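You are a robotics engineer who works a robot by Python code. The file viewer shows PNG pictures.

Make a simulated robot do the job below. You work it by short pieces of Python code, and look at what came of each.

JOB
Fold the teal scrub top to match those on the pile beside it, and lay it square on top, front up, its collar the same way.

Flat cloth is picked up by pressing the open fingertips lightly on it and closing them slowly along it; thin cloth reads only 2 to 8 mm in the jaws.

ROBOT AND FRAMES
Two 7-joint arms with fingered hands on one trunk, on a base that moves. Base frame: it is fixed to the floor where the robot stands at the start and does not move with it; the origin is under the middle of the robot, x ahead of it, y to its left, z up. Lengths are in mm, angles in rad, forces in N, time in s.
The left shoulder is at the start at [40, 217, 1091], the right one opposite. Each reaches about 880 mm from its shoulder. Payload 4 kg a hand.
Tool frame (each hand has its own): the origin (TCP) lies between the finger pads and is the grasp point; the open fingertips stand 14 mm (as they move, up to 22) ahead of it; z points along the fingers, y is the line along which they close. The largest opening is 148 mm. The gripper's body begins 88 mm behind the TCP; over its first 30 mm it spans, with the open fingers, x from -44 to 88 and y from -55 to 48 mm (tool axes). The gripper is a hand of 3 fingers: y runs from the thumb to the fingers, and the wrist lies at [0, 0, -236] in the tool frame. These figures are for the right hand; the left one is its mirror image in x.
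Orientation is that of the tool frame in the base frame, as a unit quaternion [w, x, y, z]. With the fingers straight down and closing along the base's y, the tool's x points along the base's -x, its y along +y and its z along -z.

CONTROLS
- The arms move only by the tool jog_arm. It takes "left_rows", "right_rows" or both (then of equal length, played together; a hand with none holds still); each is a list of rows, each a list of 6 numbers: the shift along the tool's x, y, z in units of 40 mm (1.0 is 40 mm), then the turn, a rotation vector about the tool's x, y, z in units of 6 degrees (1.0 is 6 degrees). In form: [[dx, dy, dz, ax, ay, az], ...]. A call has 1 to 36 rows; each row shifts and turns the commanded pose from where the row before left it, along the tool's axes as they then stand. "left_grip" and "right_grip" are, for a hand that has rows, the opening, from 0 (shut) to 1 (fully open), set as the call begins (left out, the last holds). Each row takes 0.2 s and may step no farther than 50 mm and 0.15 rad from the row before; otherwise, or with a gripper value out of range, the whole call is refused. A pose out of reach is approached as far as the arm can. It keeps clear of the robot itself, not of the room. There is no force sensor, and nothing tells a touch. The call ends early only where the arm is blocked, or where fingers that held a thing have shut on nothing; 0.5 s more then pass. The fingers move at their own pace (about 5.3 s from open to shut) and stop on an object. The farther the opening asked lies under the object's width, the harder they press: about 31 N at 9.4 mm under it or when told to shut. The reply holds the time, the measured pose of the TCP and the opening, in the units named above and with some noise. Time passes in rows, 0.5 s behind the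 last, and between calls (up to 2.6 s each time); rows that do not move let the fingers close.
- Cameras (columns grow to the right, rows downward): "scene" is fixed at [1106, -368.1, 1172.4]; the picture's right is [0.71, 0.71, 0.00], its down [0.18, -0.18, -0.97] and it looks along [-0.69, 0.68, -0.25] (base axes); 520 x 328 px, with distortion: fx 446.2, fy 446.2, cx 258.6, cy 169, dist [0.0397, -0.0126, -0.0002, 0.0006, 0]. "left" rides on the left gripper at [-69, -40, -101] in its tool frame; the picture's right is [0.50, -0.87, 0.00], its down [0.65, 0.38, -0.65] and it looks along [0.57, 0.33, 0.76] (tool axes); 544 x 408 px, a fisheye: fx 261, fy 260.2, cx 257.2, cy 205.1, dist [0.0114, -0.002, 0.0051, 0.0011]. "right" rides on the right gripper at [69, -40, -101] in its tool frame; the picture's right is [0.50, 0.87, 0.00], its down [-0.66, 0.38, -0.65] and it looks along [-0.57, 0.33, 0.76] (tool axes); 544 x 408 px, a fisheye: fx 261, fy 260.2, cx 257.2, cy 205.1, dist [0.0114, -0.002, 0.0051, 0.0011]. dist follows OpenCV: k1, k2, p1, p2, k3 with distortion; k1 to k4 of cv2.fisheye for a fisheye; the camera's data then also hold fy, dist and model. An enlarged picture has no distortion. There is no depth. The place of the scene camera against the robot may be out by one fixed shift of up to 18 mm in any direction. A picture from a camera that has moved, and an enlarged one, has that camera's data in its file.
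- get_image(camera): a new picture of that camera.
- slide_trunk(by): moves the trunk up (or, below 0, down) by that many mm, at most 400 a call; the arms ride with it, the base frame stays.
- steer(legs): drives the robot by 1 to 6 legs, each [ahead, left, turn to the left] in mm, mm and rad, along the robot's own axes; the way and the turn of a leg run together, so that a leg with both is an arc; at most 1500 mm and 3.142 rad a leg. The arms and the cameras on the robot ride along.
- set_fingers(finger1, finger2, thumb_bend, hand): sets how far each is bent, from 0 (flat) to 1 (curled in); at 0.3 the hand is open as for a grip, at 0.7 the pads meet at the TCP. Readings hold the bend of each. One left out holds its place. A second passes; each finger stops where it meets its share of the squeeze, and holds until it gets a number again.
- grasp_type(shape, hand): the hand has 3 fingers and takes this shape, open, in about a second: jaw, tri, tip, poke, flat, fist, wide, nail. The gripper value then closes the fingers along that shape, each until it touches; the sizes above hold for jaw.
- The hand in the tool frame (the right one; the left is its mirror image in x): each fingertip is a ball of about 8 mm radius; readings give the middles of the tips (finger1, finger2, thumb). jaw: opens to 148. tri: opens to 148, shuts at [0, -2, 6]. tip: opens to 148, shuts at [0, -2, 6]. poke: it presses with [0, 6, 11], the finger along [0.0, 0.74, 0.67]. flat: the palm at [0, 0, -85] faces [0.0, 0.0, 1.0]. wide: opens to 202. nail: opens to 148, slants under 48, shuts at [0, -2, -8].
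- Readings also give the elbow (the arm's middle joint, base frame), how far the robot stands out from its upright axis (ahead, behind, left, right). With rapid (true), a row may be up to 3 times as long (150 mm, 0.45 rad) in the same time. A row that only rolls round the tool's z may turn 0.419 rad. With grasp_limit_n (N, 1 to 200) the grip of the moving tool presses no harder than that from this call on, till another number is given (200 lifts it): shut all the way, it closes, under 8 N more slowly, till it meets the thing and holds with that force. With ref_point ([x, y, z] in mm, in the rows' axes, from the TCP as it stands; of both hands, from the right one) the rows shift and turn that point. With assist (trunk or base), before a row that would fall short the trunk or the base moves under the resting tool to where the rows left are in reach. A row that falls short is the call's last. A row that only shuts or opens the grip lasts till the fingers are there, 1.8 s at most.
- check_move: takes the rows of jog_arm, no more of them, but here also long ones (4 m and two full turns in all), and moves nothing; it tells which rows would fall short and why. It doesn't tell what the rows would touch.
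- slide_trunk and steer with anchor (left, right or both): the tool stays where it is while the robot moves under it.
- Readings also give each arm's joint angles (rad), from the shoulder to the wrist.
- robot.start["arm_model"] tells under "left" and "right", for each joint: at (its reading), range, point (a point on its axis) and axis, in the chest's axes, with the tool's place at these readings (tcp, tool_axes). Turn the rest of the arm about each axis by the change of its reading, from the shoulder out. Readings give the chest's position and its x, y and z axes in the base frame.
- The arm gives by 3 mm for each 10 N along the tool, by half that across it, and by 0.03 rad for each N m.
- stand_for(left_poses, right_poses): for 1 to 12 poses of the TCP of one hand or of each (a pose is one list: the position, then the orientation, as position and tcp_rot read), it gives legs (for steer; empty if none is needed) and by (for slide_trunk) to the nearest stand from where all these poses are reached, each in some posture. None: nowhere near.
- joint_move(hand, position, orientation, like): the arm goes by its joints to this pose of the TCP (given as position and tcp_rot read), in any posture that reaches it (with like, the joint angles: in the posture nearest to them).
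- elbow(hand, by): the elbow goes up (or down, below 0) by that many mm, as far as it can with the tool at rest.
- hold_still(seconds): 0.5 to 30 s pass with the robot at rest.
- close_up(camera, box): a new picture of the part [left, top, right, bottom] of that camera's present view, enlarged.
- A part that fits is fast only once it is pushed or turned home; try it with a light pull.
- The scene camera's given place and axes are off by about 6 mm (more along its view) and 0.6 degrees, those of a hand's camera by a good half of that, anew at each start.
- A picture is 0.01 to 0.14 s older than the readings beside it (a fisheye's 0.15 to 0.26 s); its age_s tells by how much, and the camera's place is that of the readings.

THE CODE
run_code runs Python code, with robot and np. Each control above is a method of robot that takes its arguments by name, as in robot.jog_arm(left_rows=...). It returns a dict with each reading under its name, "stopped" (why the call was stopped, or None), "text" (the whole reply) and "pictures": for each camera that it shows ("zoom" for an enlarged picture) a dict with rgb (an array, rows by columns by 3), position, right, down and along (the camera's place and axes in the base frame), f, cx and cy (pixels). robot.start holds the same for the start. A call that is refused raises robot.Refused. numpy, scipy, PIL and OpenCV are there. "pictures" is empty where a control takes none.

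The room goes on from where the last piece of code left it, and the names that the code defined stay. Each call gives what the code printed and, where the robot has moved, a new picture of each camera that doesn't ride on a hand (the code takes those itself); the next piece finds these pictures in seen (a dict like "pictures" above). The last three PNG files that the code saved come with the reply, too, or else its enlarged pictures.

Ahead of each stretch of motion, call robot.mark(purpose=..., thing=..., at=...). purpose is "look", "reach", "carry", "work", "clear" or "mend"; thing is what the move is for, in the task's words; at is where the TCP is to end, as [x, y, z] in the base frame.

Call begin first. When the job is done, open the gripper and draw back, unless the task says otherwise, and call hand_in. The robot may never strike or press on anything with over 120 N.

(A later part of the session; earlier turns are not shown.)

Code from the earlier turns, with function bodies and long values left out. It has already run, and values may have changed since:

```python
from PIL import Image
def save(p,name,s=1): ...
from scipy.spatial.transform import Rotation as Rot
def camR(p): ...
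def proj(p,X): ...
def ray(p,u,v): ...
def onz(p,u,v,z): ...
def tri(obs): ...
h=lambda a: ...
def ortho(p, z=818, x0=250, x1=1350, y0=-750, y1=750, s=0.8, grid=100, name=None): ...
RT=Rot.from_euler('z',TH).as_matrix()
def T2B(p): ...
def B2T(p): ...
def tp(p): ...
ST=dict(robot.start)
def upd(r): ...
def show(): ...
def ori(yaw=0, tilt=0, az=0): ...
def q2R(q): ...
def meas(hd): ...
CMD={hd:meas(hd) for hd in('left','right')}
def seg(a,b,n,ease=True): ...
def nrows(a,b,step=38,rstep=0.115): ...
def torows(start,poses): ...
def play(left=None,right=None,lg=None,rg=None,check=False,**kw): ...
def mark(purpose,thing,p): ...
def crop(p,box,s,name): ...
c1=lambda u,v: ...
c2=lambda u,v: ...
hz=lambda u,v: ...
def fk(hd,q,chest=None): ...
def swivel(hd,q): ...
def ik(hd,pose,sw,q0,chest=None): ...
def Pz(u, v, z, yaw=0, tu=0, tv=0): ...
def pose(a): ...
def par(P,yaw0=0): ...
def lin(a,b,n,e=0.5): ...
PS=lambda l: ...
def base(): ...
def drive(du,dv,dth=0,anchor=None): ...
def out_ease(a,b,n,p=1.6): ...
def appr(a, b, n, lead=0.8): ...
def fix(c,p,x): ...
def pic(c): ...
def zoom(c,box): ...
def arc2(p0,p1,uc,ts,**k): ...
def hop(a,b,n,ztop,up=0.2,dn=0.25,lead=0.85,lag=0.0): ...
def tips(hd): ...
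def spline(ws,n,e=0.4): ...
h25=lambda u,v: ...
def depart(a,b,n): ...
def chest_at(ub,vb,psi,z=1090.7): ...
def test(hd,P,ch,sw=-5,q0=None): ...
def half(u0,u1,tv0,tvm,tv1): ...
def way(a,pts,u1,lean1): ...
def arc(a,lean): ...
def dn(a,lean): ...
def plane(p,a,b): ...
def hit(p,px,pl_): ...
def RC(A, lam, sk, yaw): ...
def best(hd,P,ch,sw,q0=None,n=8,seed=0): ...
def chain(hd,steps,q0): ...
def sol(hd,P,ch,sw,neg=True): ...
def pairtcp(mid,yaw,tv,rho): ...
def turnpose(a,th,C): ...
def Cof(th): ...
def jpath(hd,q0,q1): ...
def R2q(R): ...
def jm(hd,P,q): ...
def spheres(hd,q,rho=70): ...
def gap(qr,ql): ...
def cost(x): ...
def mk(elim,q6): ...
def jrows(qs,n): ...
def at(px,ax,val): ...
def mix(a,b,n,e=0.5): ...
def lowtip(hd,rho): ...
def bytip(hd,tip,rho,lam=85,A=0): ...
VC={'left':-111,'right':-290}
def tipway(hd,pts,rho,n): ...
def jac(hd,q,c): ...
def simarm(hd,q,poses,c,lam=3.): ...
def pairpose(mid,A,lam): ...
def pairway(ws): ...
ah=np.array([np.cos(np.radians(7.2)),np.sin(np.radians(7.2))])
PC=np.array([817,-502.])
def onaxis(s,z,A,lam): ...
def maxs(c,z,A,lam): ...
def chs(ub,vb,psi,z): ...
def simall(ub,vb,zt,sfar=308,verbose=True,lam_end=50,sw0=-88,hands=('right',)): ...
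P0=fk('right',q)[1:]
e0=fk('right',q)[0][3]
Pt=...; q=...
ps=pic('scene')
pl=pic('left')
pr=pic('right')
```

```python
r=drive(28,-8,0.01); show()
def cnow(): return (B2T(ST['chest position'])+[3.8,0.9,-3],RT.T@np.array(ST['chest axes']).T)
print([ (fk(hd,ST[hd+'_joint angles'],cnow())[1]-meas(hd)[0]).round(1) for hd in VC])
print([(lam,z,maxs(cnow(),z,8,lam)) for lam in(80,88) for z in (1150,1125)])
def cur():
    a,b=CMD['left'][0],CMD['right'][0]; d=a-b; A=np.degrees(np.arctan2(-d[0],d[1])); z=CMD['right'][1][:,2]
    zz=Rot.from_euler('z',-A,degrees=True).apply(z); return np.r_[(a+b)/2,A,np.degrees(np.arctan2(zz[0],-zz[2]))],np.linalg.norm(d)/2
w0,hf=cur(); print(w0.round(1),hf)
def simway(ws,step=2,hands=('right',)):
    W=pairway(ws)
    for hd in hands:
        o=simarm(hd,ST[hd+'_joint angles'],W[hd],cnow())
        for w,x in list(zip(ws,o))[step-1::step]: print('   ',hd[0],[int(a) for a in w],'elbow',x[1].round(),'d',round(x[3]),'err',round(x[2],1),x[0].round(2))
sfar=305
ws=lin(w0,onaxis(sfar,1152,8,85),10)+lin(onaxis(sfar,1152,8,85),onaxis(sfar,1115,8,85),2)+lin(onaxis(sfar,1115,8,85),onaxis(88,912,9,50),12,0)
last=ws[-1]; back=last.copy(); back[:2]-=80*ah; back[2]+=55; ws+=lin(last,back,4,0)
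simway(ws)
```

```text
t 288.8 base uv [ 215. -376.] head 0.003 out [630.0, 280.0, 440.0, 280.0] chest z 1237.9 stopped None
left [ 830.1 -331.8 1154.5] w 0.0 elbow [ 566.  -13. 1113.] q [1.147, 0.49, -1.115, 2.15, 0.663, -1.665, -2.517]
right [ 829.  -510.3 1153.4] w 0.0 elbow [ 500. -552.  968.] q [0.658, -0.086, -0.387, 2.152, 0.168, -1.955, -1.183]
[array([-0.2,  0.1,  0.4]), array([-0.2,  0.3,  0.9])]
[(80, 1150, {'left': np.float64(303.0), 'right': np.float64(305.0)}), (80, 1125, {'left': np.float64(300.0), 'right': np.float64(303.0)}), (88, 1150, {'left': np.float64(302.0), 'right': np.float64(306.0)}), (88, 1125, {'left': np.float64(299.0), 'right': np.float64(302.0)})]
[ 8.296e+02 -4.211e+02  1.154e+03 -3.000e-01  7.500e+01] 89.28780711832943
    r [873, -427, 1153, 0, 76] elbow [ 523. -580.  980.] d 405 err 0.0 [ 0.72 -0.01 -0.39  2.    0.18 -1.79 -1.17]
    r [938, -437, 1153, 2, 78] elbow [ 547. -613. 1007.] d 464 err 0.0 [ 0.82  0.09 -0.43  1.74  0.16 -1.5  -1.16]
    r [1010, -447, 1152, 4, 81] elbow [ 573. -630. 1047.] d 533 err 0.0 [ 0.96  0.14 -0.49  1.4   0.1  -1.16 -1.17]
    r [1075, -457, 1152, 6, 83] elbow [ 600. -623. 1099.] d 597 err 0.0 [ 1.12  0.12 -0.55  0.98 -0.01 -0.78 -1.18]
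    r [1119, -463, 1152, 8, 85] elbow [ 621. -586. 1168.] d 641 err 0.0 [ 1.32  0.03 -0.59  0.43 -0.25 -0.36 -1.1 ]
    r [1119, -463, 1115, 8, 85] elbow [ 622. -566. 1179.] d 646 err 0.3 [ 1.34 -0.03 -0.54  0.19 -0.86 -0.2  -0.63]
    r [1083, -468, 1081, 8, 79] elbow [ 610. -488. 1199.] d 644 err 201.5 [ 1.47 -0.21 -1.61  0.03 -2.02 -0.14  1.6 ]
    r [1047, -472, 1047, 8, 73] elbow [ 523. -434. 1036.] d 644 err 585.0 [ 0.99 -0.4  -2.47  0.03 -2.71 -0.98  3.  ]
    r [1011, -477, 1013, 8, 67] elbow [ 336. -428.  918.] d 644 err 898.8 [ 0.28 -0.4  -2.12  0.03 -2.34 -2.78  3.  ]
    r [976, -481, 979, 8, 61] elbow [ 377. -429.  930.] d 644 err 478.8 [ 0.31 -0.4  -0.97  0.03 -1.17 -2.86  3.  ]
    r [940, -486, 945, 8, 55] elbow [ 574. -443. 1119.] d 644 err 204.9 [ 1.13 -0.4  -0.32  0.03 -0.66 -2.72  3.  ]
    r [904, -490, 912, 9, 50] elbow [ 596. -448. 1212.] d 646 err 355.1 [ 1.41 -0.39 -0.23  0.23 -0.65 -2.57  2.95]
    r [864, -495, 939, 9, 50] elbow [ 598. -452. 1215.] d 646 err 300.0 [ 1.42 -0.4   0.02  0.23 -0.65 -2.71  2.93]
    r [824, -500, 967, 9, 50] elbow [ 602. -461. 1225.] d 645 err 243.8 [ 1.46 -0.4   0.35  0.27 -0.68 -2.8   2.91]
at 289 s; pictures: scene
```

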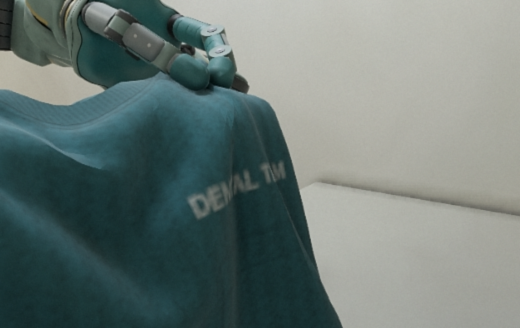

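```python
HALF=90
A=9
ws=lin(w0,onaxis(205,1158,A,85),10,0.7)
ws+=[onaxis(253,1157,A,85),onaxis(295,1150,A,85),onaxis(293,1113,A,84),onaxis(281,1088,A,81)]
simway(ws,1,('right','left'))
W=pairway(ws)
c=robot.check_move(left_rows=torows(CMD['left'],W['left']),right_rows=torows(CMD['right'],W['right'])); print(c['text'][:300])
rest=lin(ws[-1],onaxis(88,912,A,50),10,0); last=rest[-1]; back=last.copy(); back[:2]-=80*ah; back[2]+=55
print('rest'); simway(ws+rest+lin(last,back,4,0),2)
print('left cam top',[ (p+R@[-69,-40,-101]).round() for p,R in W['left'][-5:]])
```

```text
r [839, -423, 1154, 0, 75] elbow [ 509. -560.  968.] d 374 err 0.0 [ 0.67 -0.06 -0.38  2.12  0.18 -1.92 -1.18]
    r [854, -428, 1154, 0, 76] elbow [ 515. -574.  972.] d 387 err 0.0 [ 0.69 -0.02 -0.38  2.07  0.19 -1.85 -1.18]
    r [875, -434, 1154, 1, 77] elbow [ 523. -593.  979.] d 404 err 0.0 [ 0.72  0.03 -0.38  2.    0.2  -1.75 -1.18]
    r [899, -441, 1155, 3, 78] elbow [ 530. -611.  988.] d 425 err 0.0 [ 0.75  0.08 -0.39  1.91  0.2  -1.63 -1.18]
    r [924, -448, 1155, 4, 80] elbow [ 539. -628.  999.] d 449 err 0.0 [ 0.79  0.13 -0.4   1.82  0.2  -1.49 -1.19]
    r [950, -456, 1156, 5, 81] elbow [ 547. -642. 1011.] d 473 err 0.0 [ 0.83  0.17 -0.42  1.71  0.19 -1.35 -1.2 ]
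    r [974, -462, 1157, 6, 82] elbow [ 555. -652. 1024.] d 496 err 0.0 [ 0.87  0.19 -0.44  1.6   0.17 -1.21 -1.22]
    r [995, -468, 1157, 7, 83] elbow [ 562. -658. 1036.] d 517 err 0.0 [ 0.91  0.21 -0.46  1.49  0.16 -1.09 -1.23]
    r [1010, -473, 1157, 8, 84] elbow [ 568. -661. 1046.] d 533 err 0.0 [ 0.94  0.22 -0.48  1.4   0.15 -0.99 -1.25]
    r [1020, -476, 1158, 9, 85] elbow [ 571. -662. 1053.] d 543 err 0.0 [ 0.96  0.22 -0.49  1.35  0.14 -0.93 -1.26]
    r [1068, -470, 1157, 9, 85] elbow [ 595. -638. 1091.] d 590 err 0.0 [ 1.09  0.16 -0.52  1.03  0.05 -0.73 -1.27]
    r [1109, -465, 1150, 9, 85] elbow [ 616. -602. 1144.] d 633 err 0.0 [ 1.25  0.06 -0.54  0.6  -0.12 -0.44 -1.24]
    r [1107, -465, 1113, 9, 84] elbow [ 612. -597. 1131.] d 636 err 0.0 [ 1.21  0.05 -0.52  0.55 -0.23 -0.38 -1.19]
    r [1095, -466, 1088, 9, 81] elbow [ 604. -610. 1108.] d 627 err 0.0 [ 1.14  0.09 -0.55  0.67 -0.1  -0.48 -1.24]
    l [839, -423, 1154, 0, 75] elbow [ 573.  -16. 1111.] d 376 err 0.0 [ 1.15  0.48 -1.12  2.11  0.64 -1.64 -2.53]
    l [854, -428, 1154, 0, 76] elbow [ 577.  -25. 1111.] d 391 err 0.0 [ 1.16  0.46 -1.13  2.06  0.6  -1.6  -2.54]
    l [875, -434, 1154, 1, 77] elbow [ 582.  -36. 1112.] d 410 err 0.0 [ 1.17  0.42 -1.14  1.98  0.55 -1.55 -2.56]
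    l [899, -441, 1155, 3, 78] elbow [ 587.  -49. 1114.] d 433 err 0.0 [ 1.18  0.38 -1.16  1.88  0.49 -1.49 -2.57]
    l [924, -448, 1155, 4, 80] elbow [ 593.  -65. 1117.] d 458 err 0.0 [ 1.2   0.34 -1.17  1.77  0.42 -1.43 -2.58]
    l [950, -456, 1156, 5, 81] elbow [ 599.  -82. 1121.] d 483 err 0.0 [ 1.21  0.29 -1.19  1.66  0.36 -1.36 -2.58]
    l [974, -462, 1157, 6, 82] elbow [ 604.  -99. 1126.] d 507 err 0.0 [ 1.23  0.25 -1.2   1.54  0.3  -1.29 -2.58]
    l [995, -468, 1157, 7, 83] elbow [ 608. -115. 1131.] d 528 err 0.0 [ 1.25  0.2  -1.22  1.43  0.24 -1.23 -2.58]
    l [1010, -473, 1157, 8, 84] elbow [ 611. -129. 1135.] d 544 err 0.0 [ 1.26  0.17 -1.23  1.34  0.2  -1.18 -2.57]
    l [1020, -476, 1158, 9, 85] elbow [ 613. -137. 1138.] d 554 err 0.0 [ 1.27  0.14 -1.23  1.28  0.17 -1.15 -2.56]
    l [1068, -470, 1157, 9, 85] elbow [ 619. -164. 1160.] d 596 err 0.0 [ 1.34  0.07 -1.28  0.99  0.11 -0.91 -2.58]
    l [1109, -465, 1150, 9, 85] elbow [ 619. -214. 1181.] d 635 err 0.0 [ 1.4  -0.07 -1.33  0.57  0.   -0.6  -2.57]
    l [1107, -465, 1113, 9, 84] elbow [ 615. -222. 1164.] d 637 err 0.0 [ 1.35 -0.09 -1.33  0.52 -0.09 -0.56 -2.5 ]
    l [1095, -466, 1088, 9, 81] elbow [ 614. -206. 1150.] d 630 err 0.0 [ 1.31 -0.04 -1.32  0.64  0.   -0.64 -2.55]
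every row is in reach
left fingertips at the last pose, as now bent (base frame): [[1138.0, -175.0, 1090.0], [1136.0, -183.0, 1072.0], [1139.0, -190.0, 1091.0]]
right fingertips at the last pose, as now bent (base frame): [[1195.0, -353.0, 1072.0], [1197.0, -344.0, 1090.0], [1198.0, -359.0, 1091.0]]
rest
    r [854, -428, 1154, 0, 76] elbow [ 515. -574.  972.] d 387 err 0.0 [ 0.69 -0.02 -0.38  2.07  0.19 -1.85 -1.18]
    r [899, -441, 1155, 3, 78] elbow [ 530. -611.  988.] d 425 err 0.0 [ 0.75  0.08 -0.39  1.91  0.2  -1.63 -1.18]
    r [950, -456, 1156, 5, 81] elbow [ 547. -642. 1011.] d 473 err 0.0 [ 0.83  0.17 -0.42  1.71  0.19 -1.35 -1.2 ]
    r [995, -468, 1157, 7, 83] elbow [ 562. -658. 1036.] d 517 err 0.0 [ 0.91  0.21 -0.46  1.49  0.16 -1.09 -1.23]
    r [1020, -476, 1158, 9, 85] elbow [ 571. -662. 1053.] d 543 err 0.0 [ 0.96  0.22 -0.49  1.35  0.14 -0.93 -1.26]
    r [1109, -465, 1150, 9, 85] elbow [ 616. -602. 1144.] d 633 err 0.0 [ 1.25  0.06 -0.54  0.6  -0.12 -0.44 -1.24]
    r [1095, -466, 1088, 9, 81] elbow [ 604. -610. 1108.] d 627 err 0.0 [ 1.14  0.09 -0.55  0.67 -0.1  -0.48 -1.24]
    r [1057, -471, 1052, 9, 74] elbow [ 582. -638. 1064.] d 597 err 0.0 [ 1.01  0.16 -0.56  0.98  0.13 -0.76 -1.3 ]
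    r [1019, -476, 1017, 9, 68] elbow [ 560. -655. 1033.] d 569 err 0.0 [ 0.9   0.21 -0.54  1.18  0.25 -0.98 -1.31]
    r [980, -481, 982, 9, 62] elbow [ 539. -667. 1009.] d 545 err 0.0 [ 0.81  0.24 -0.52  1.33  0.35 -1.16 -1.3 ]
    r [942, -486, 947, 9, 56] elbow [ 519. -675.  988.] d 524 err 0.0 [ 0.73  0.26 -0.5   1.45  0.44 -1.32 -1.29]
    r [904, -490, 912, 9, 50] elbow [ 498. -681.  970.] d 507 err 0.0 [ 0.65  0.28 -0.49  1.54  0.51 -1.46 -1.26]
    r [864, -495, 939, 9, 50] elbow [ 480. -690.  958.] d 460 err 0.0 [ 0.59  0.3  -0.43  1.76  0.6  -1.67 -1.21]
    r [824, -500, 967, 9, 50] elbow [ 466. -693.  948.] d 414 err 0.0 [ 0.54  0.31 -0.37  1.96  0.7  -1.88 -1.14]
left cam top [array([ 913., -376., 1246.]), array([ 961., -370., 1245.]), array([1002., -365., 1238.]), array([1002., -365., 1203.]), array([ 995., -365., 1182.])]
at 290 s; pictures: scene
```

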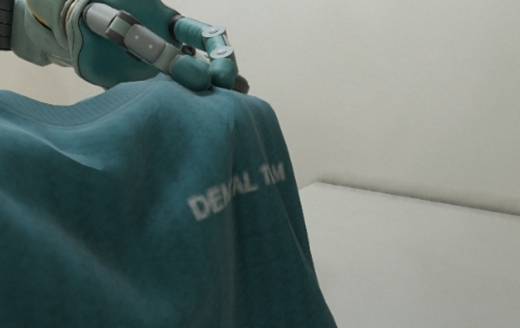

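```python
keep=dict(CMD)
r=upd(robot.elbow(hand='right',by=-30)); show(); print(r['text'][:200]); print(swivel('right',ST['right_joint angles']))
CMD['right']=meas('right')
simway(ws+rest+lin(last,back,4,0),2)
```

```text
t 290.8 base uv [ 215. -376.] head 0.003 out [640.0, 280.0, 440.0, 280.0] chest z 1237.8 stopped None
left [ 831.  -331.8 1153.9] w 0.0 elbow [ 566.  -13. 1113.] q [1.147, 0.49, -1.115, 2.15, 0.663, -1.663, -2.519]
right [ 830.  -510.6 1152.9] w 0.0 elbow [ 501. -552.  968.] q [0.658, -0.086, -0.387, 2.15, 0.168, -1.955, -1.183]
time: 290.8
left_position: [876.3, -181.2, 1153.9]
left_tcp_rot: [0.575, -0.193, 0.767, -0.209]
left_width: 0.0
left_shape: jaw
left_bend: [0.69, 0.65, 0.7]
left_fingertips: [[-7.7, 4.5, 6.9], [13.4, 
(np.float64(-80.33741191637071), np.float64(258.20528780161385), np.float64(366.8754360464629))
    r [854, -428, 1154, 0, 76] elbow [ 516. -574.  972.] d 386 err 0.0 [ 0.69 -0.02 -0.38  2.07  0.19 -1.85 -1.18]
    r [899, -441, 1155, 3, 78] elbow [ 531. -611.  987.] d 424 err 0.0 [ 0.75  0.08 -0.39  1.92  0.2  -1.63 -1.18]
    r [950, -456, 1156, 5, 81] elbow [ 547. -642. 1011.] d 472 err 0.0 [ 0.83  0.16 -0.42  1.71  0.19 -1.35 -1.2 ]
    r [995, -468, 1157, 7, 83] elbow [ 562. -658. 1035.] d 516 err 0.0 [ 0.91  0.21 -0.46  1.49  0.16 -1.09 -1.23]
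    r [1020, -476, 1158, 9, 85] elbow [ 572. -662. 1052.] d 542 err 0.0 [ 0.96  0.23 -0.49  1.35  0.14 -0.94 -1.26]
    r [1109, -465, 1150, 9, 85] elbow [ 616. -603. 1142.] d 632 err 0.0 [ 1.24  0.07 -0.54  0.61 -0.12 -0.45 -1.24]
    r [1095, -466, 1088, 9, 81] elbow [ 605. -610. 1107.] d 627 err 0.0 [ 1.14  0.09 -0.55  0.68 -0.09 -0.49 -1.24]
    r [1057, -471, 1052, 9, 74] elbow [ 582. -639. 1063.] d 596 err 0.0 [ 1.01  0.17 -0.56  0.99  0.13 -0.77 -1.3 ]
    r [1019, -476, 1017, 9, 68] elbow [ 561. -656. 1032.] d 569 err 0.0 [ 0.9   0.21 -0.54  1.19  0.25 -0.98 -1.31]
    r [980, -481, 982, 9, 62] elbow [ 540. -667. 1008.] d 544 err 0.0 [ 0.81  0.24 -0.52  1.34  0.35 -1.16 -1.3 ]
    r [942, -486, 947, 9, 56] elbow [ 519. -675.  987.] d 524 err 0.0 [ 0.73  0.26 -0.5   1.45  0.44 -1.32 -1.29]
    r [904, -490, 912, 9, 50] elbow [ 498. -681.  969.] d 506 err 0.0 [ 0.65  0.28 -0.48  1.54  0.51 -1.47 -1.26]
    r [864, -495, 939, 9, 50] elbow [ 480. -690.  957.] d 459 err 0.0 [ 0.59  0.3  -0.43  1.77  0.6  -1.67 -1.21]
    r [824, -500, 967, 9, 50] elbow [ 466. -693.  948.] d 413 err 0.0 [ 0.54  0.3  -0.37  1.97  0.7  -1.89 -1.14]
at 291 s; pictures: scene
```

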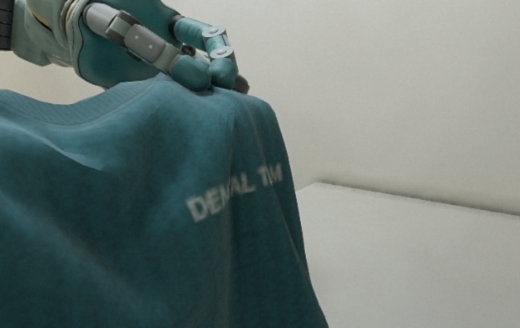

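```python
w0,hf=cur(); w1=np.array([985,-430,1158,3,82.])
ws1=lin(w0,w1,8,0.7); simway(ws1,2)
W=pairway(ws1)
r=play(left=W['left'],right=W['right']); show(); print(swivel('right',ST['right_joint angles']))
r=upd(robot.elbow(hand='right',by=-30)); show(); print(swivel('right',ST['right_joint angles']))
CMD['right']=meas('right')
w0,hf=cur(); print(w0.round(1),hf)
ws=lin(w0,onaxis(205,1158,A,85),5,0.7)+[onaxis(253,1157,A,85),onaxis(295,1150,A,85),onaxis(293,1113,A,84),onaxis(281,1088,A,81)]
simway(ws+rest+lin(last,back,4,0),2)
ps=pic('scene'); pl=pic('left'); pr=pic('right'); S47,L47,R47=ps,pl,pr
save(pl,'l.png',2); save(pr,'r.png',2)
```

```text
r [858, -422, 1154, 0, 76] elbow [ 518. -570.  974.] d 392 err 0.0 [ 0.7  -0.03 -0.39  2.05  0.17 -1.85 -1.17]
    r [907, -425, 1155, 1, 78] elbow [ 536. -595.  992.] d 436 err 0.0 [ 0.77  0.04 -0.42  1.87  0.14 -1.64 -1.15]
    r [956, -428, 1157, 2, 80] elbow [ 554. -611. 1015.] d 482 err 0.0 [ 0.85  0.08 -0.46  1.66  0.09 -1.42 -1.13]
    r [985, -430, 1158, 3, 82] elbow [ 565. -616. 1031.] d 509 err 0.0 [ 0.91  0.1  -0.49  1.53  0.05 -1.29 -1.12]
left err [ 0.6 -1.  -0.1] rot [ 0.2  0.1 -0.2]
right err [-0.2 -0.4  0.1] rot [-0.1  0.4 -0.1]
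t 293.6 base uv [ 215. -376.] head 0.003 out [790.0, 280.0, 390.0, 300.0] chest z 1237.8 stopped None
left [ 980.9 -341.1 1157.9] w 0.0 elbow [ 595.  -63. 1140.] q [1.258, 0.349, -1.211, 1.531, 0.328, -1.1, -2.676]
right [ 989.5 -520.3 1158.1] w 0.0 elbow [ 560. -616. 1034.] q [0.904, 0.094, -0.48, 1.538, 0.058, -1.302, -1.121]
(np.float64(-65.47019987487026), np.float64(196.81073342265097), np.float64(507.5069600811991))
t 294.9 base uv [ 215. -376.] head 0.003 out [790.0, 280.0, 390.0, 280.0] chest z 1237.4 stopped None
left [ 981.1 -341.4 1157.6] w 0.0 elbow [ 595.  -63. 1140.] q [1.258, 0.349, -1.211, 1.529, 0.328, -1.1, -2.676]
right [ 989.9 -520.2 1157.3] w 0.0 elbow [ 547. -560. 1017.] q [0.84, -0.073, -0.241, 1.538, -0.045, -1.197, -1.4]
(np.float64(-82.52143117558492), np.float64(196.80638717558912), np.float64(507.51387085999517))
[ 985.1 -430.1 1157.6    3.1   81.9] 90.14886222745676
    r [998, -447, 1157, 5, 83] elbow [ 559. -584. 1019.] d 518 err 0.0 [ 0.86 -0.01 -0.25  1.48  0.02 -1.11 -1.44]
    r [1015, -470, 1157, 8, 84] elbow [ 566. -615. 1030.] d 536 err 0.0 [ 0.9   0.08 -0.26  1.39  0.1  -0.96 -1.49]
    r [1068, -470, 1157, 9, 85] elbow [ 593. -610. 1076.] d 588 err 0.0 [ 1.04  0.07 -0.3   1.05  0.04 -0.72 -1.5 ]
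    r [1107, -465, 1113, 9, 84] elbow [ 611. -587. 1120.] d 634 err 0.0 [ 1.17  0.   -0.29  0.59 -0.23 -0.37 -1.43]
    r [1076, -469, 1070, 9, 77] elbow [ 590. -604. 1070.] d 610 err 0.0 [ 1.03  0.05 -0.32  0.87  0.01 -0.63 -1.51]
    r [1038, -474, 1035, 9, 71] elbow [ 566. -616. 1031.] d 581 err 0.0 [ 0.9   0.08 -0.31  1.11  0.15 -0.87 -1.53]
    r [1000, -478, 1000, 9, 65] elbow [ 544. -622. 1001.] d 555 err 0.0 [ 0.8   0.1  -0.29  1.28  0.24 -1.08 -1.54]
    r [961, -483, 964, 9, 59] elbow [ 521. -625.  977.] d 532 err 0.0 [ 0.71  0.11 -0.26  1.41  0.31 -1.25 -1.53]
    r [923, -488, 929, 9, 53] elbow [ 499. -626.  956.] d 513 err 0.0 [ 0.62  0.11 -0.24  1.51  0.38 -1.41 -1.52]
    r [884, -493, 925, 9, 50] elbow [ 478. -625.  940.] d 482 err 0.0 [ 0.55  0.1  -0.2   1.67  0.44 -1.59 -1.5 ]
    r [844, -498, 953, 9, 50] elbow [ 463. -618.  928.] d 435 err 0.0 [ 0.5   0.08 -0.14  1.87  0.52 -1.8  -1.47]
at 295 s; pictures: scene, l.png, r.png
```

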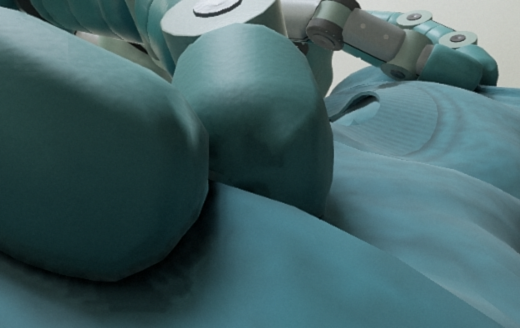

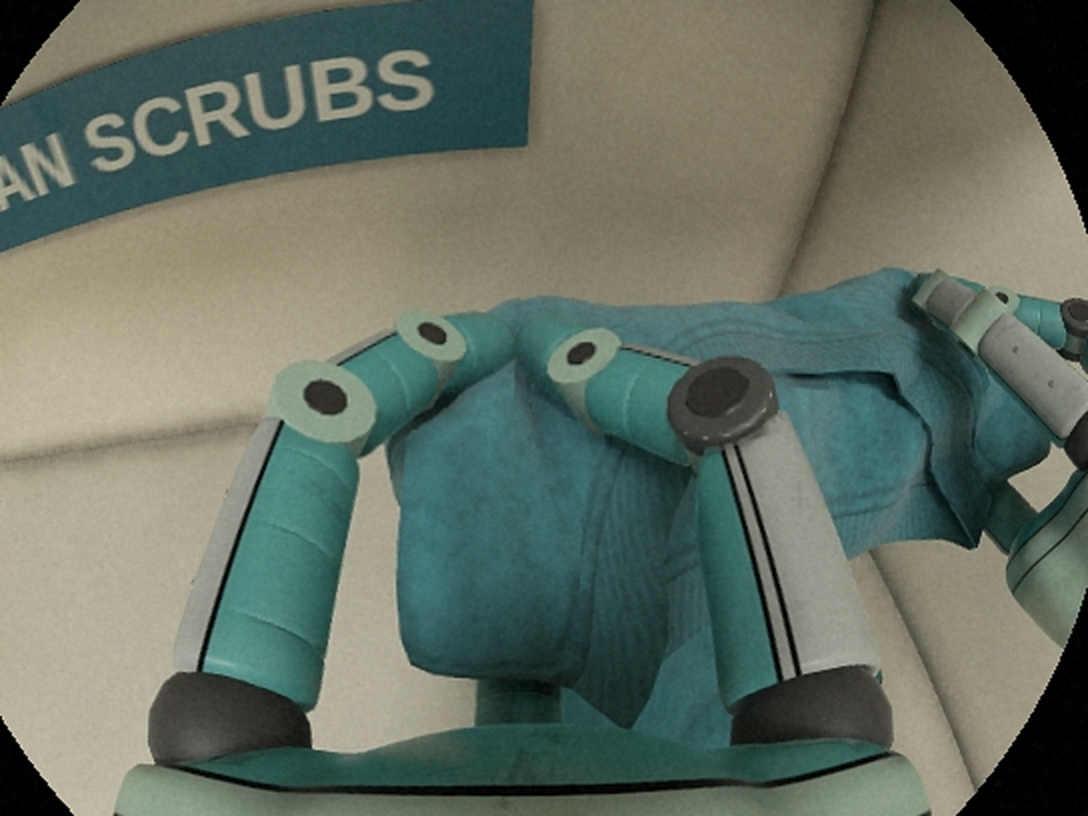

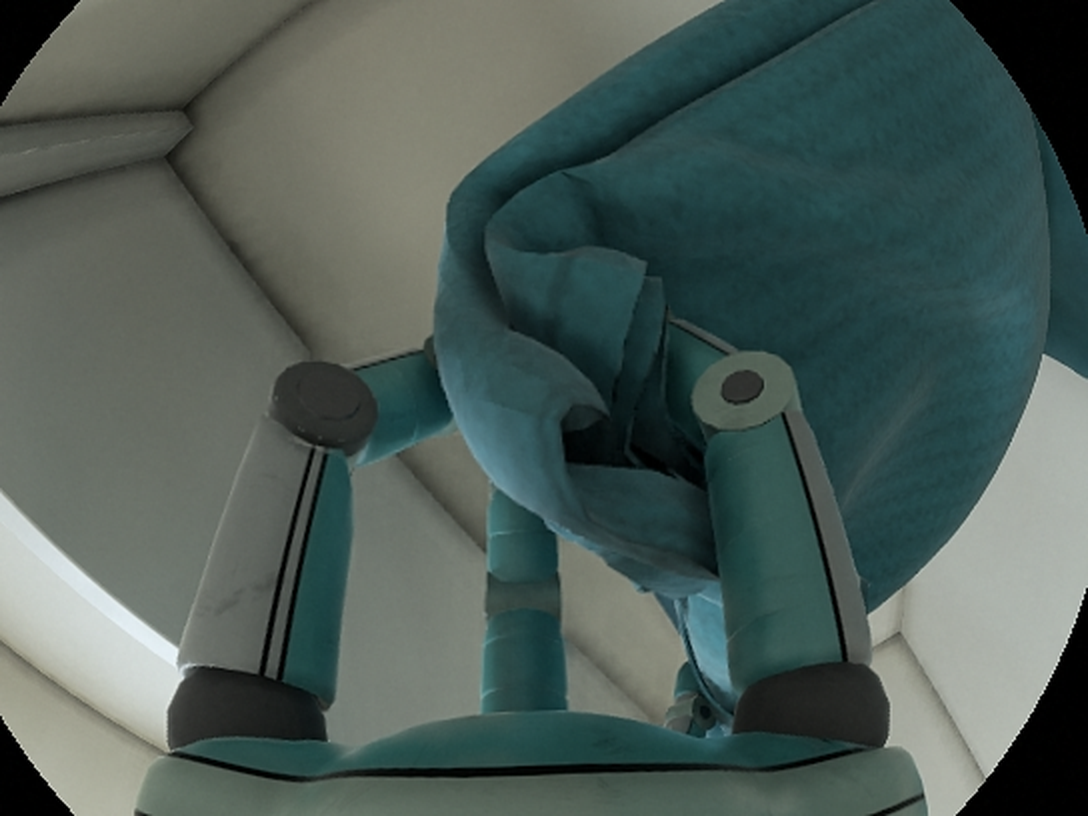

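```python
def sl(p):
    d=np.array(p[:2])-PC; return np.r_[d@ah,d@[-ah[1],ah[0]],p[2]].round()
print('fold before',[onz(R47,*hz(*px),906).round() for px in((1030,120),(1050,250),(1040,360),(1000,450))])
W=pairway(ws)
c=robot.check_move(left_rows=torows(CMD['left'],W['left']),right_rows=torows(CMD['right'],W['right'])); print(c['text'][:40])
print([round(float(np.linalg.norm(np.array(x[:3])))*40,1) for x in torows(CMD['right'],W['right'])])
if c['text'].startswith('every row'):
    t0=ST['time']; r=play(left=W['left'],right=W['right']); show()
    ps=pic('scene'); pl=pic('left'); pr=pic('right'); S48,L48,R48=ps,pl,pr
    save(pl,'l.png',2); save(pr,'r.png',2)
```

```text
fold before [array([1038., -495.,  906.]), array([1032., -430.,  906.]), array([1036., -359.,  906.]), array([1062., -264.,  906.])]
every row is in reach
left fingertips at
[8.4, 14.9, 17.0, 14.8, 8.4, 48.0, 42.6, 37.1, 27.7]
left err [-0.2 -0.5  0.2] rot [ 0.1 -0.2  0. ]
right err [-0.4 -0.2  1.9] rot [-0.3 -0.   0.1]
t 299.1 base uv [ 215. -376.] head 0.003 out [910.0, 280.0, 280.0, 280.0] chest z 1237.4 stopped None
left [1081.5 -378.4 1088.2] w 0.0 elbow [ 609. -201. 1150.] q [1.304, -0.03, -1.3, 0.679, -0.009, -0.668, -2.555]
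right [1109.4 -555.8 1089.9] w 0.0 elbow [ 596. -598. 1100.] q [1.107, 0.037, -0.349, 0.719, -0.101, -0.492, -1.449]
at 299 s; pictures: scene, l.png, r.png
```

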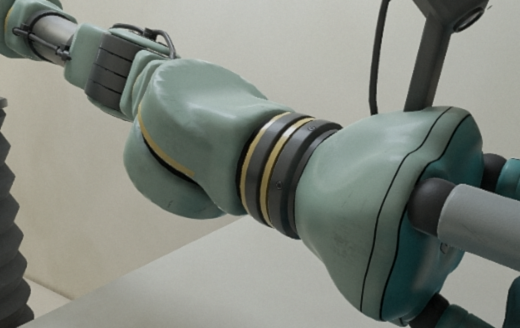

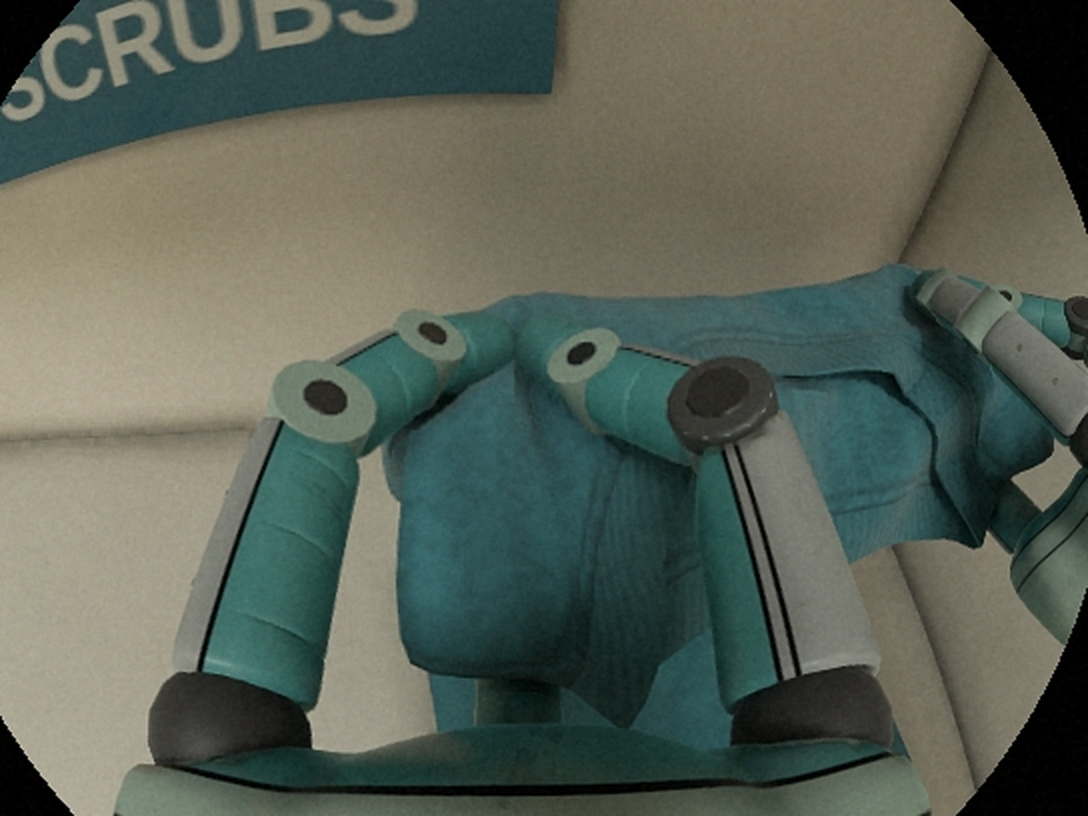

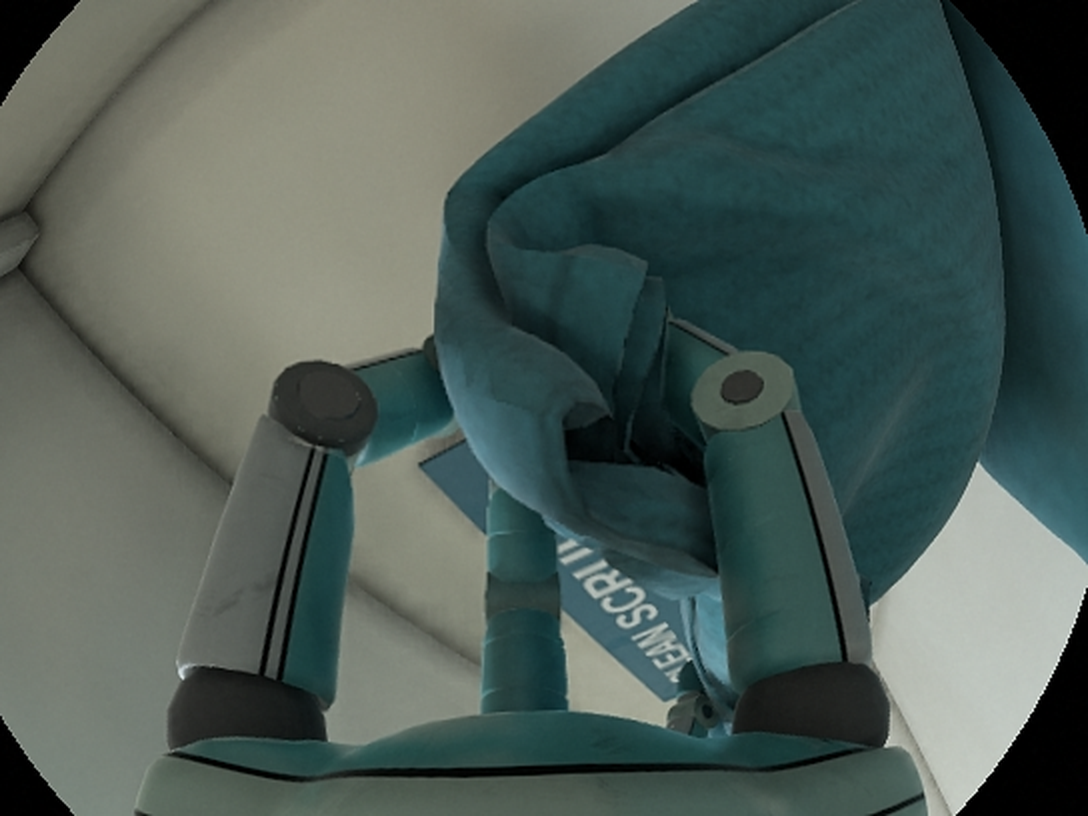

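```python
for px in((945,10),(985,140),(1003,300),(995,400),(980,460),(940,540)): print(px,sl(onz(R48,*hz(*px),882)),onz(R48,*hz(*px),882).round())
for px in((982,468),(1085,560)): print('pile edge',sl(onz(R48,*hz(*px),875)))
print('tcp',sl(meas('left')[0]),sl(meas('right')[0]))
Zr=zoom('right',[400,130,544,330]); 
im=np.clip((Zr['rgb']/255.)**0.6*255,0,255).astype(np.uint8); Image.fromarray(im).resize((im.shape[1]*3//2,im.shape[0]*3//2)).save('z1.png')
print([onz(Zr,a,b,875).round() for a,b in((Zr['cx'],Zr['cy']),)])
```

```text
(945, 10) [ 327. -126.  882.] [1157. -586.  882.]
(985, 140) [323. -72. 882.] [1146. -533.  882.]
(1003, 300) [322.   4. 882.] [1136. -457.  882.]
(995, 400) [326.  69. 882.] [1132. -393.  882.]
(980, 460) [335. 122. 882.] [1134. -339.  882.]
(940, 540) [368. 243. 882.] [1152. -214.  882.]
pile edge [339. 138. 875.]
pile edge [244. 133. 875.]
tcp [ 278.   89. 1088.] [ 283.  -90. 1090.]
[array([  161., -1210.,   875.])]
at 299 s; pictures: z1.png
```

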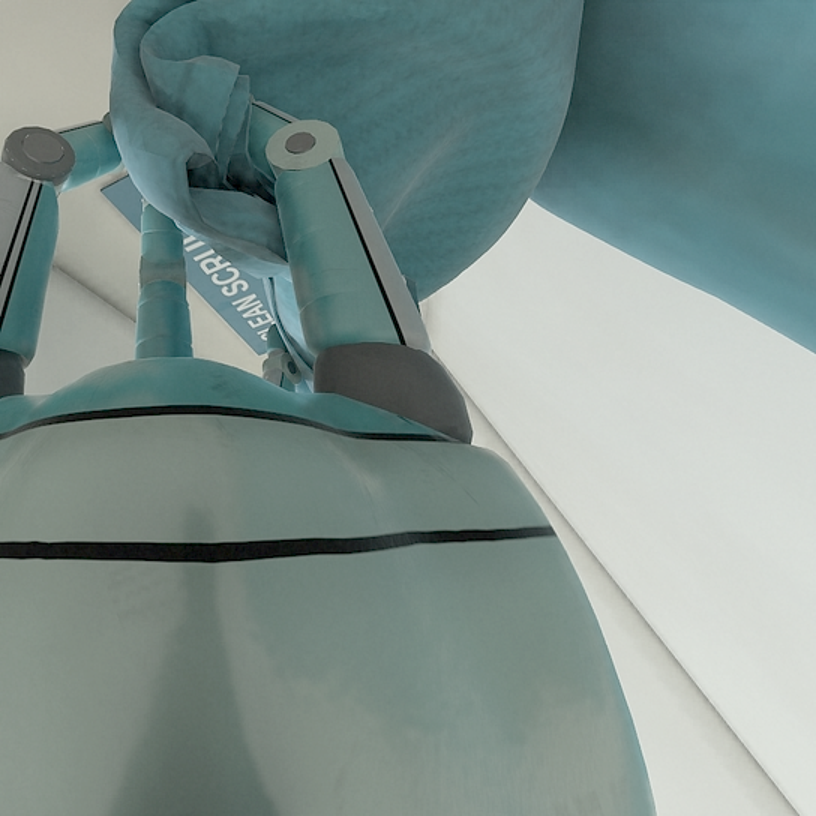

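```python
w0,hf=cur(); print(w0.round(1))
ws2=spline([w0,onaxis(205,1008,A,68),onaxis(122,935,A,54)],14,0.5)
simway(ws2,3)
W=pairway(ws2)
c=robot.check_move(left_rows=torows(CMD['left'],W['left']),right_rows=torows(CMD['right'],W['right'])); print(c['text'][:40])
if c['text'].startswith('every row'):
    r=play(left=W['left'],right=W['right']); show()
    ps=pic('scene'); pl=pic('left'); pr=pic('right'); S49,L49,R49=ps,pl,pr
    save(pl,'l.png',2); save(pr,'r.png',2); ortho(pl,895,800,1260,-680,-260,2,20,'o1.png')
```

```text
[1095.8 -466.8 1088.     9.    81. ]
    r [1070, -469, 1060, 9, 76] elbow [ 587. -610. 1062.] d 605 err 0.0 [ 1.    0.07 -0.35  0.91  0.03 -0.67 -1.49]
    r [1033, -474, 1021, 9, 70] elbow [ 564. -621. 1026.] d 579 err 0.0 [ 0.89  0.1  -0.34  1.12  0.16 -0.89 -1.51]
    r [991, -479, 981, 8, 63] elbow [ 539. -628.  995.] d 553 err 0.0 [ 0.78  0.12 -0.31  1.29  0.27 -1.11 -1.51]
    r [954, -484, 948, 8, 56] elbow [ 519. -631.  974.] d 532 err 0.0 [ 0.7   0.12 -0.29  1.41  0.34 -1.29 -1.5 ]
every row is in reach
left fingertips at
left err [-0.2  0.1  0.5] rot [0.2 0.2 0. ]
right err [-0.3 -0.6  1.8] rot [ 0.1 -0.1 -0. ]
t 303.3 base uv [ 215. -376.] head 0.003 out [760.0, 280.0, 320.0, 310.0] chest z 1238.3 stopped None
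left [ 923.7 -397.7  935.5] w 0.0 elbow [ 575. -133. 1061.] q [1.035, 0.157, -1.236, 1.367, 0.552, -1.321, -2.552]
right [ 951.8 -576.2  936.8] w 0.0 elbow [ 503. -624.  969.] q [0.66, 0.098, -0.241, 1.45, 0.354, -1.356, -1.531]
at 304 s; pictures: scene, l.png, r.png, o1.png
```

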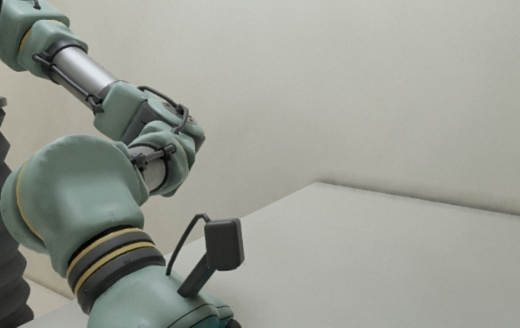

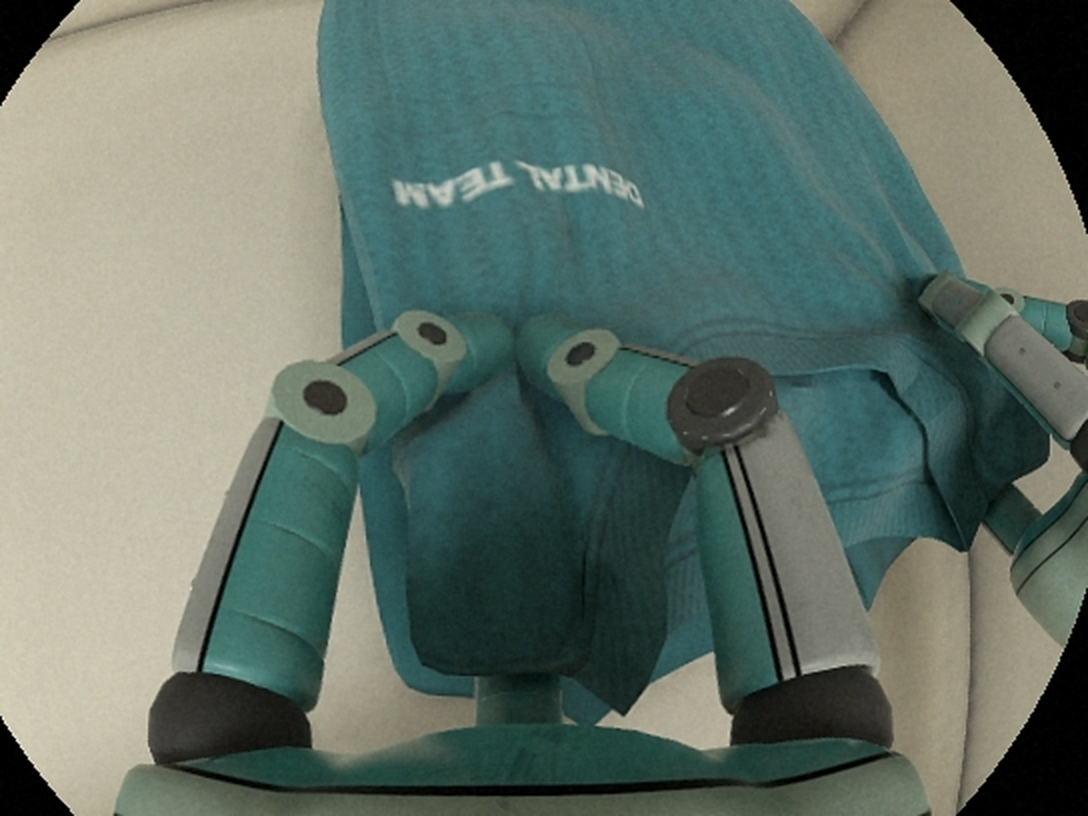

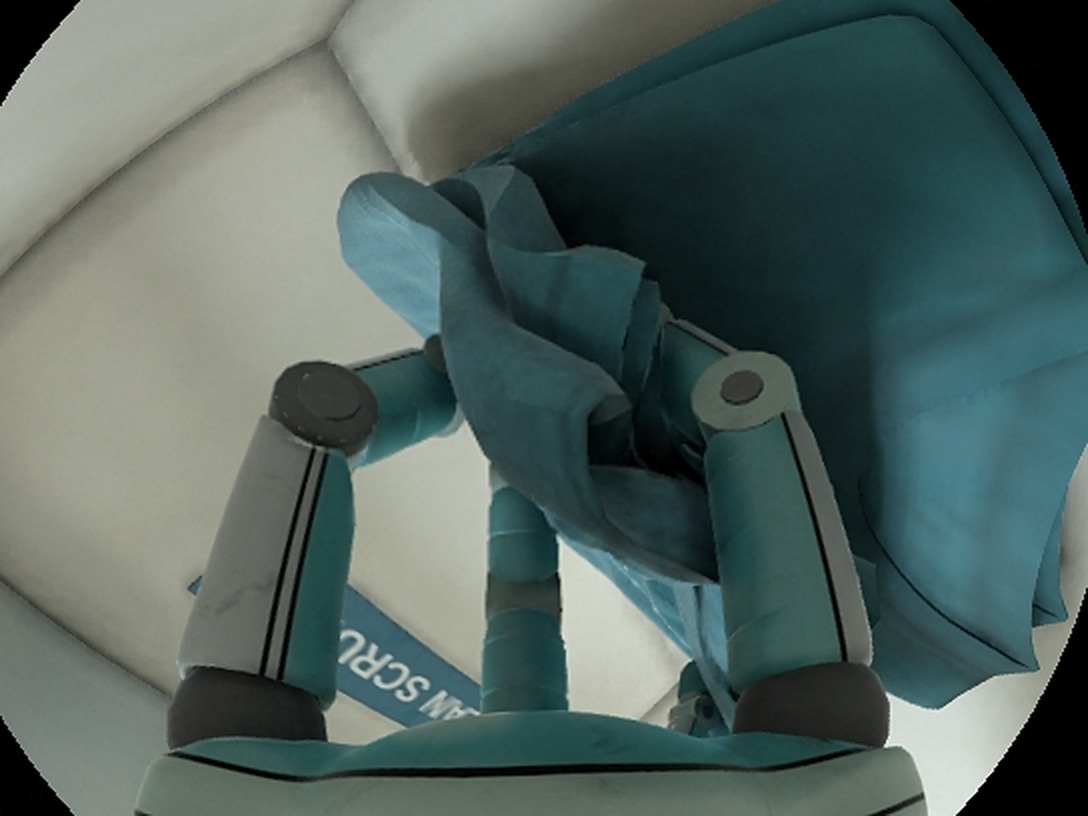

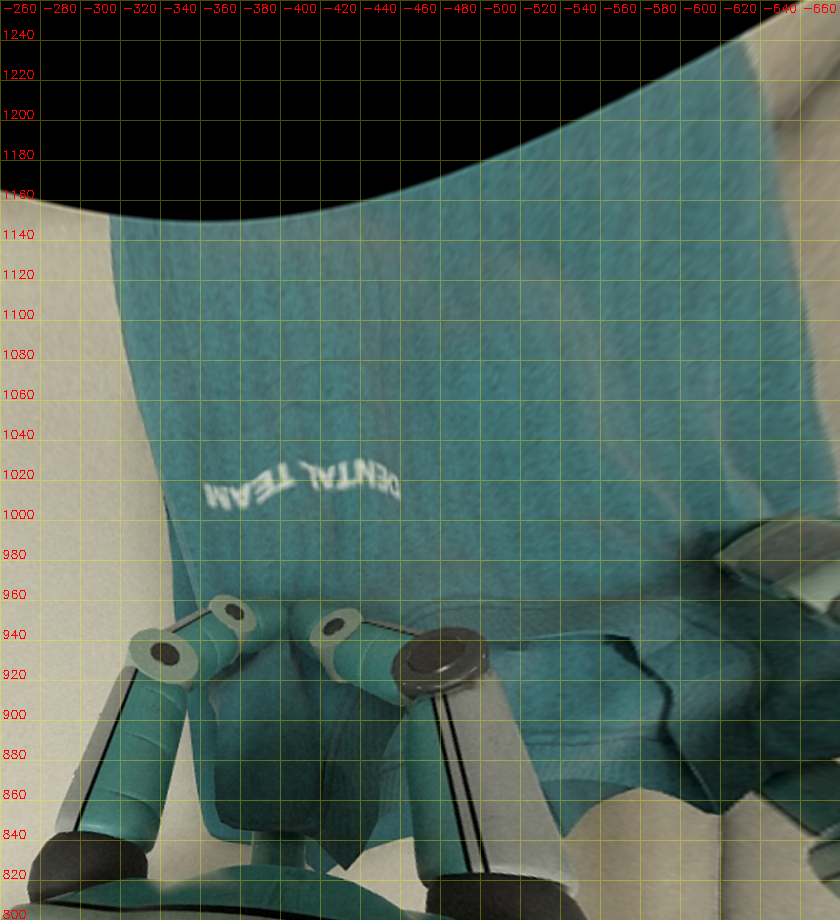

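```python
w0,hf=cur()
ws3=lin(w0,onaxis(88,922,A,54),7,0.7)
simway(ws3,7)
W=pairway(ws3)
r=play(left=W['left'],right=W['right']); show()
ps=pic('scene'); pl=pic('left'); pr=pic('right'); S50,L50,R50=ps,pl,pr
save(pl,'l.png',2); save(pr,'r.png',2); ortho(pl,900,780,1240,-680,-260,2,20,'o1.png'); print(tips('left'),tips('right'),np.round(pl['position']),np.round(pr['position']))
```

```text
r [904, -490, 922, 9, 54] elbow [ 480. -629.  942.] d 497 err 0.0 [ 0.56  0.11 -0.23  1.59  0.36 -1.41 -1.52]
left err [ 0.  -0.6  0.1] rot [0.2 0.2 0. ]
right err [-0.1 -0.6  1.6] rot [ 0.1 -0.2  0. ]
t 306.1 base uv [ 215. -376.] head 0.003 out [720.0, 280.0, 320.0, 310.0] chest z 1238.3 stopped None
left [ 890.2 -402.7  922.1] w 0.0 elbow [ 563. -125. 1042.] q [0.972, 0.176, -1.243, 1.487, 0.52, -1.419, -2.477]
right [ 918.3 -580.4  923.6] w 0.0 elbow [ 474. -631.  946.] q [0.559, 0.117, -0.232, 1.59, 0.365, -1.401, -1.511]
[[ 898.8 -395.6  920.6]
 [ 887.6 -404.8  904.8]
 [ 897.8 -409.9  922.4]] [[ 914.1 -581.5  906.8]
 [ 925.4 -573.3  922.3]
 [ 925.5 -587.6  924. ]] [ 855. -382. 1041.] [ 814. -648.  958.]
at 306 s; pictures: scene, l.png, r.png, o1.png
```

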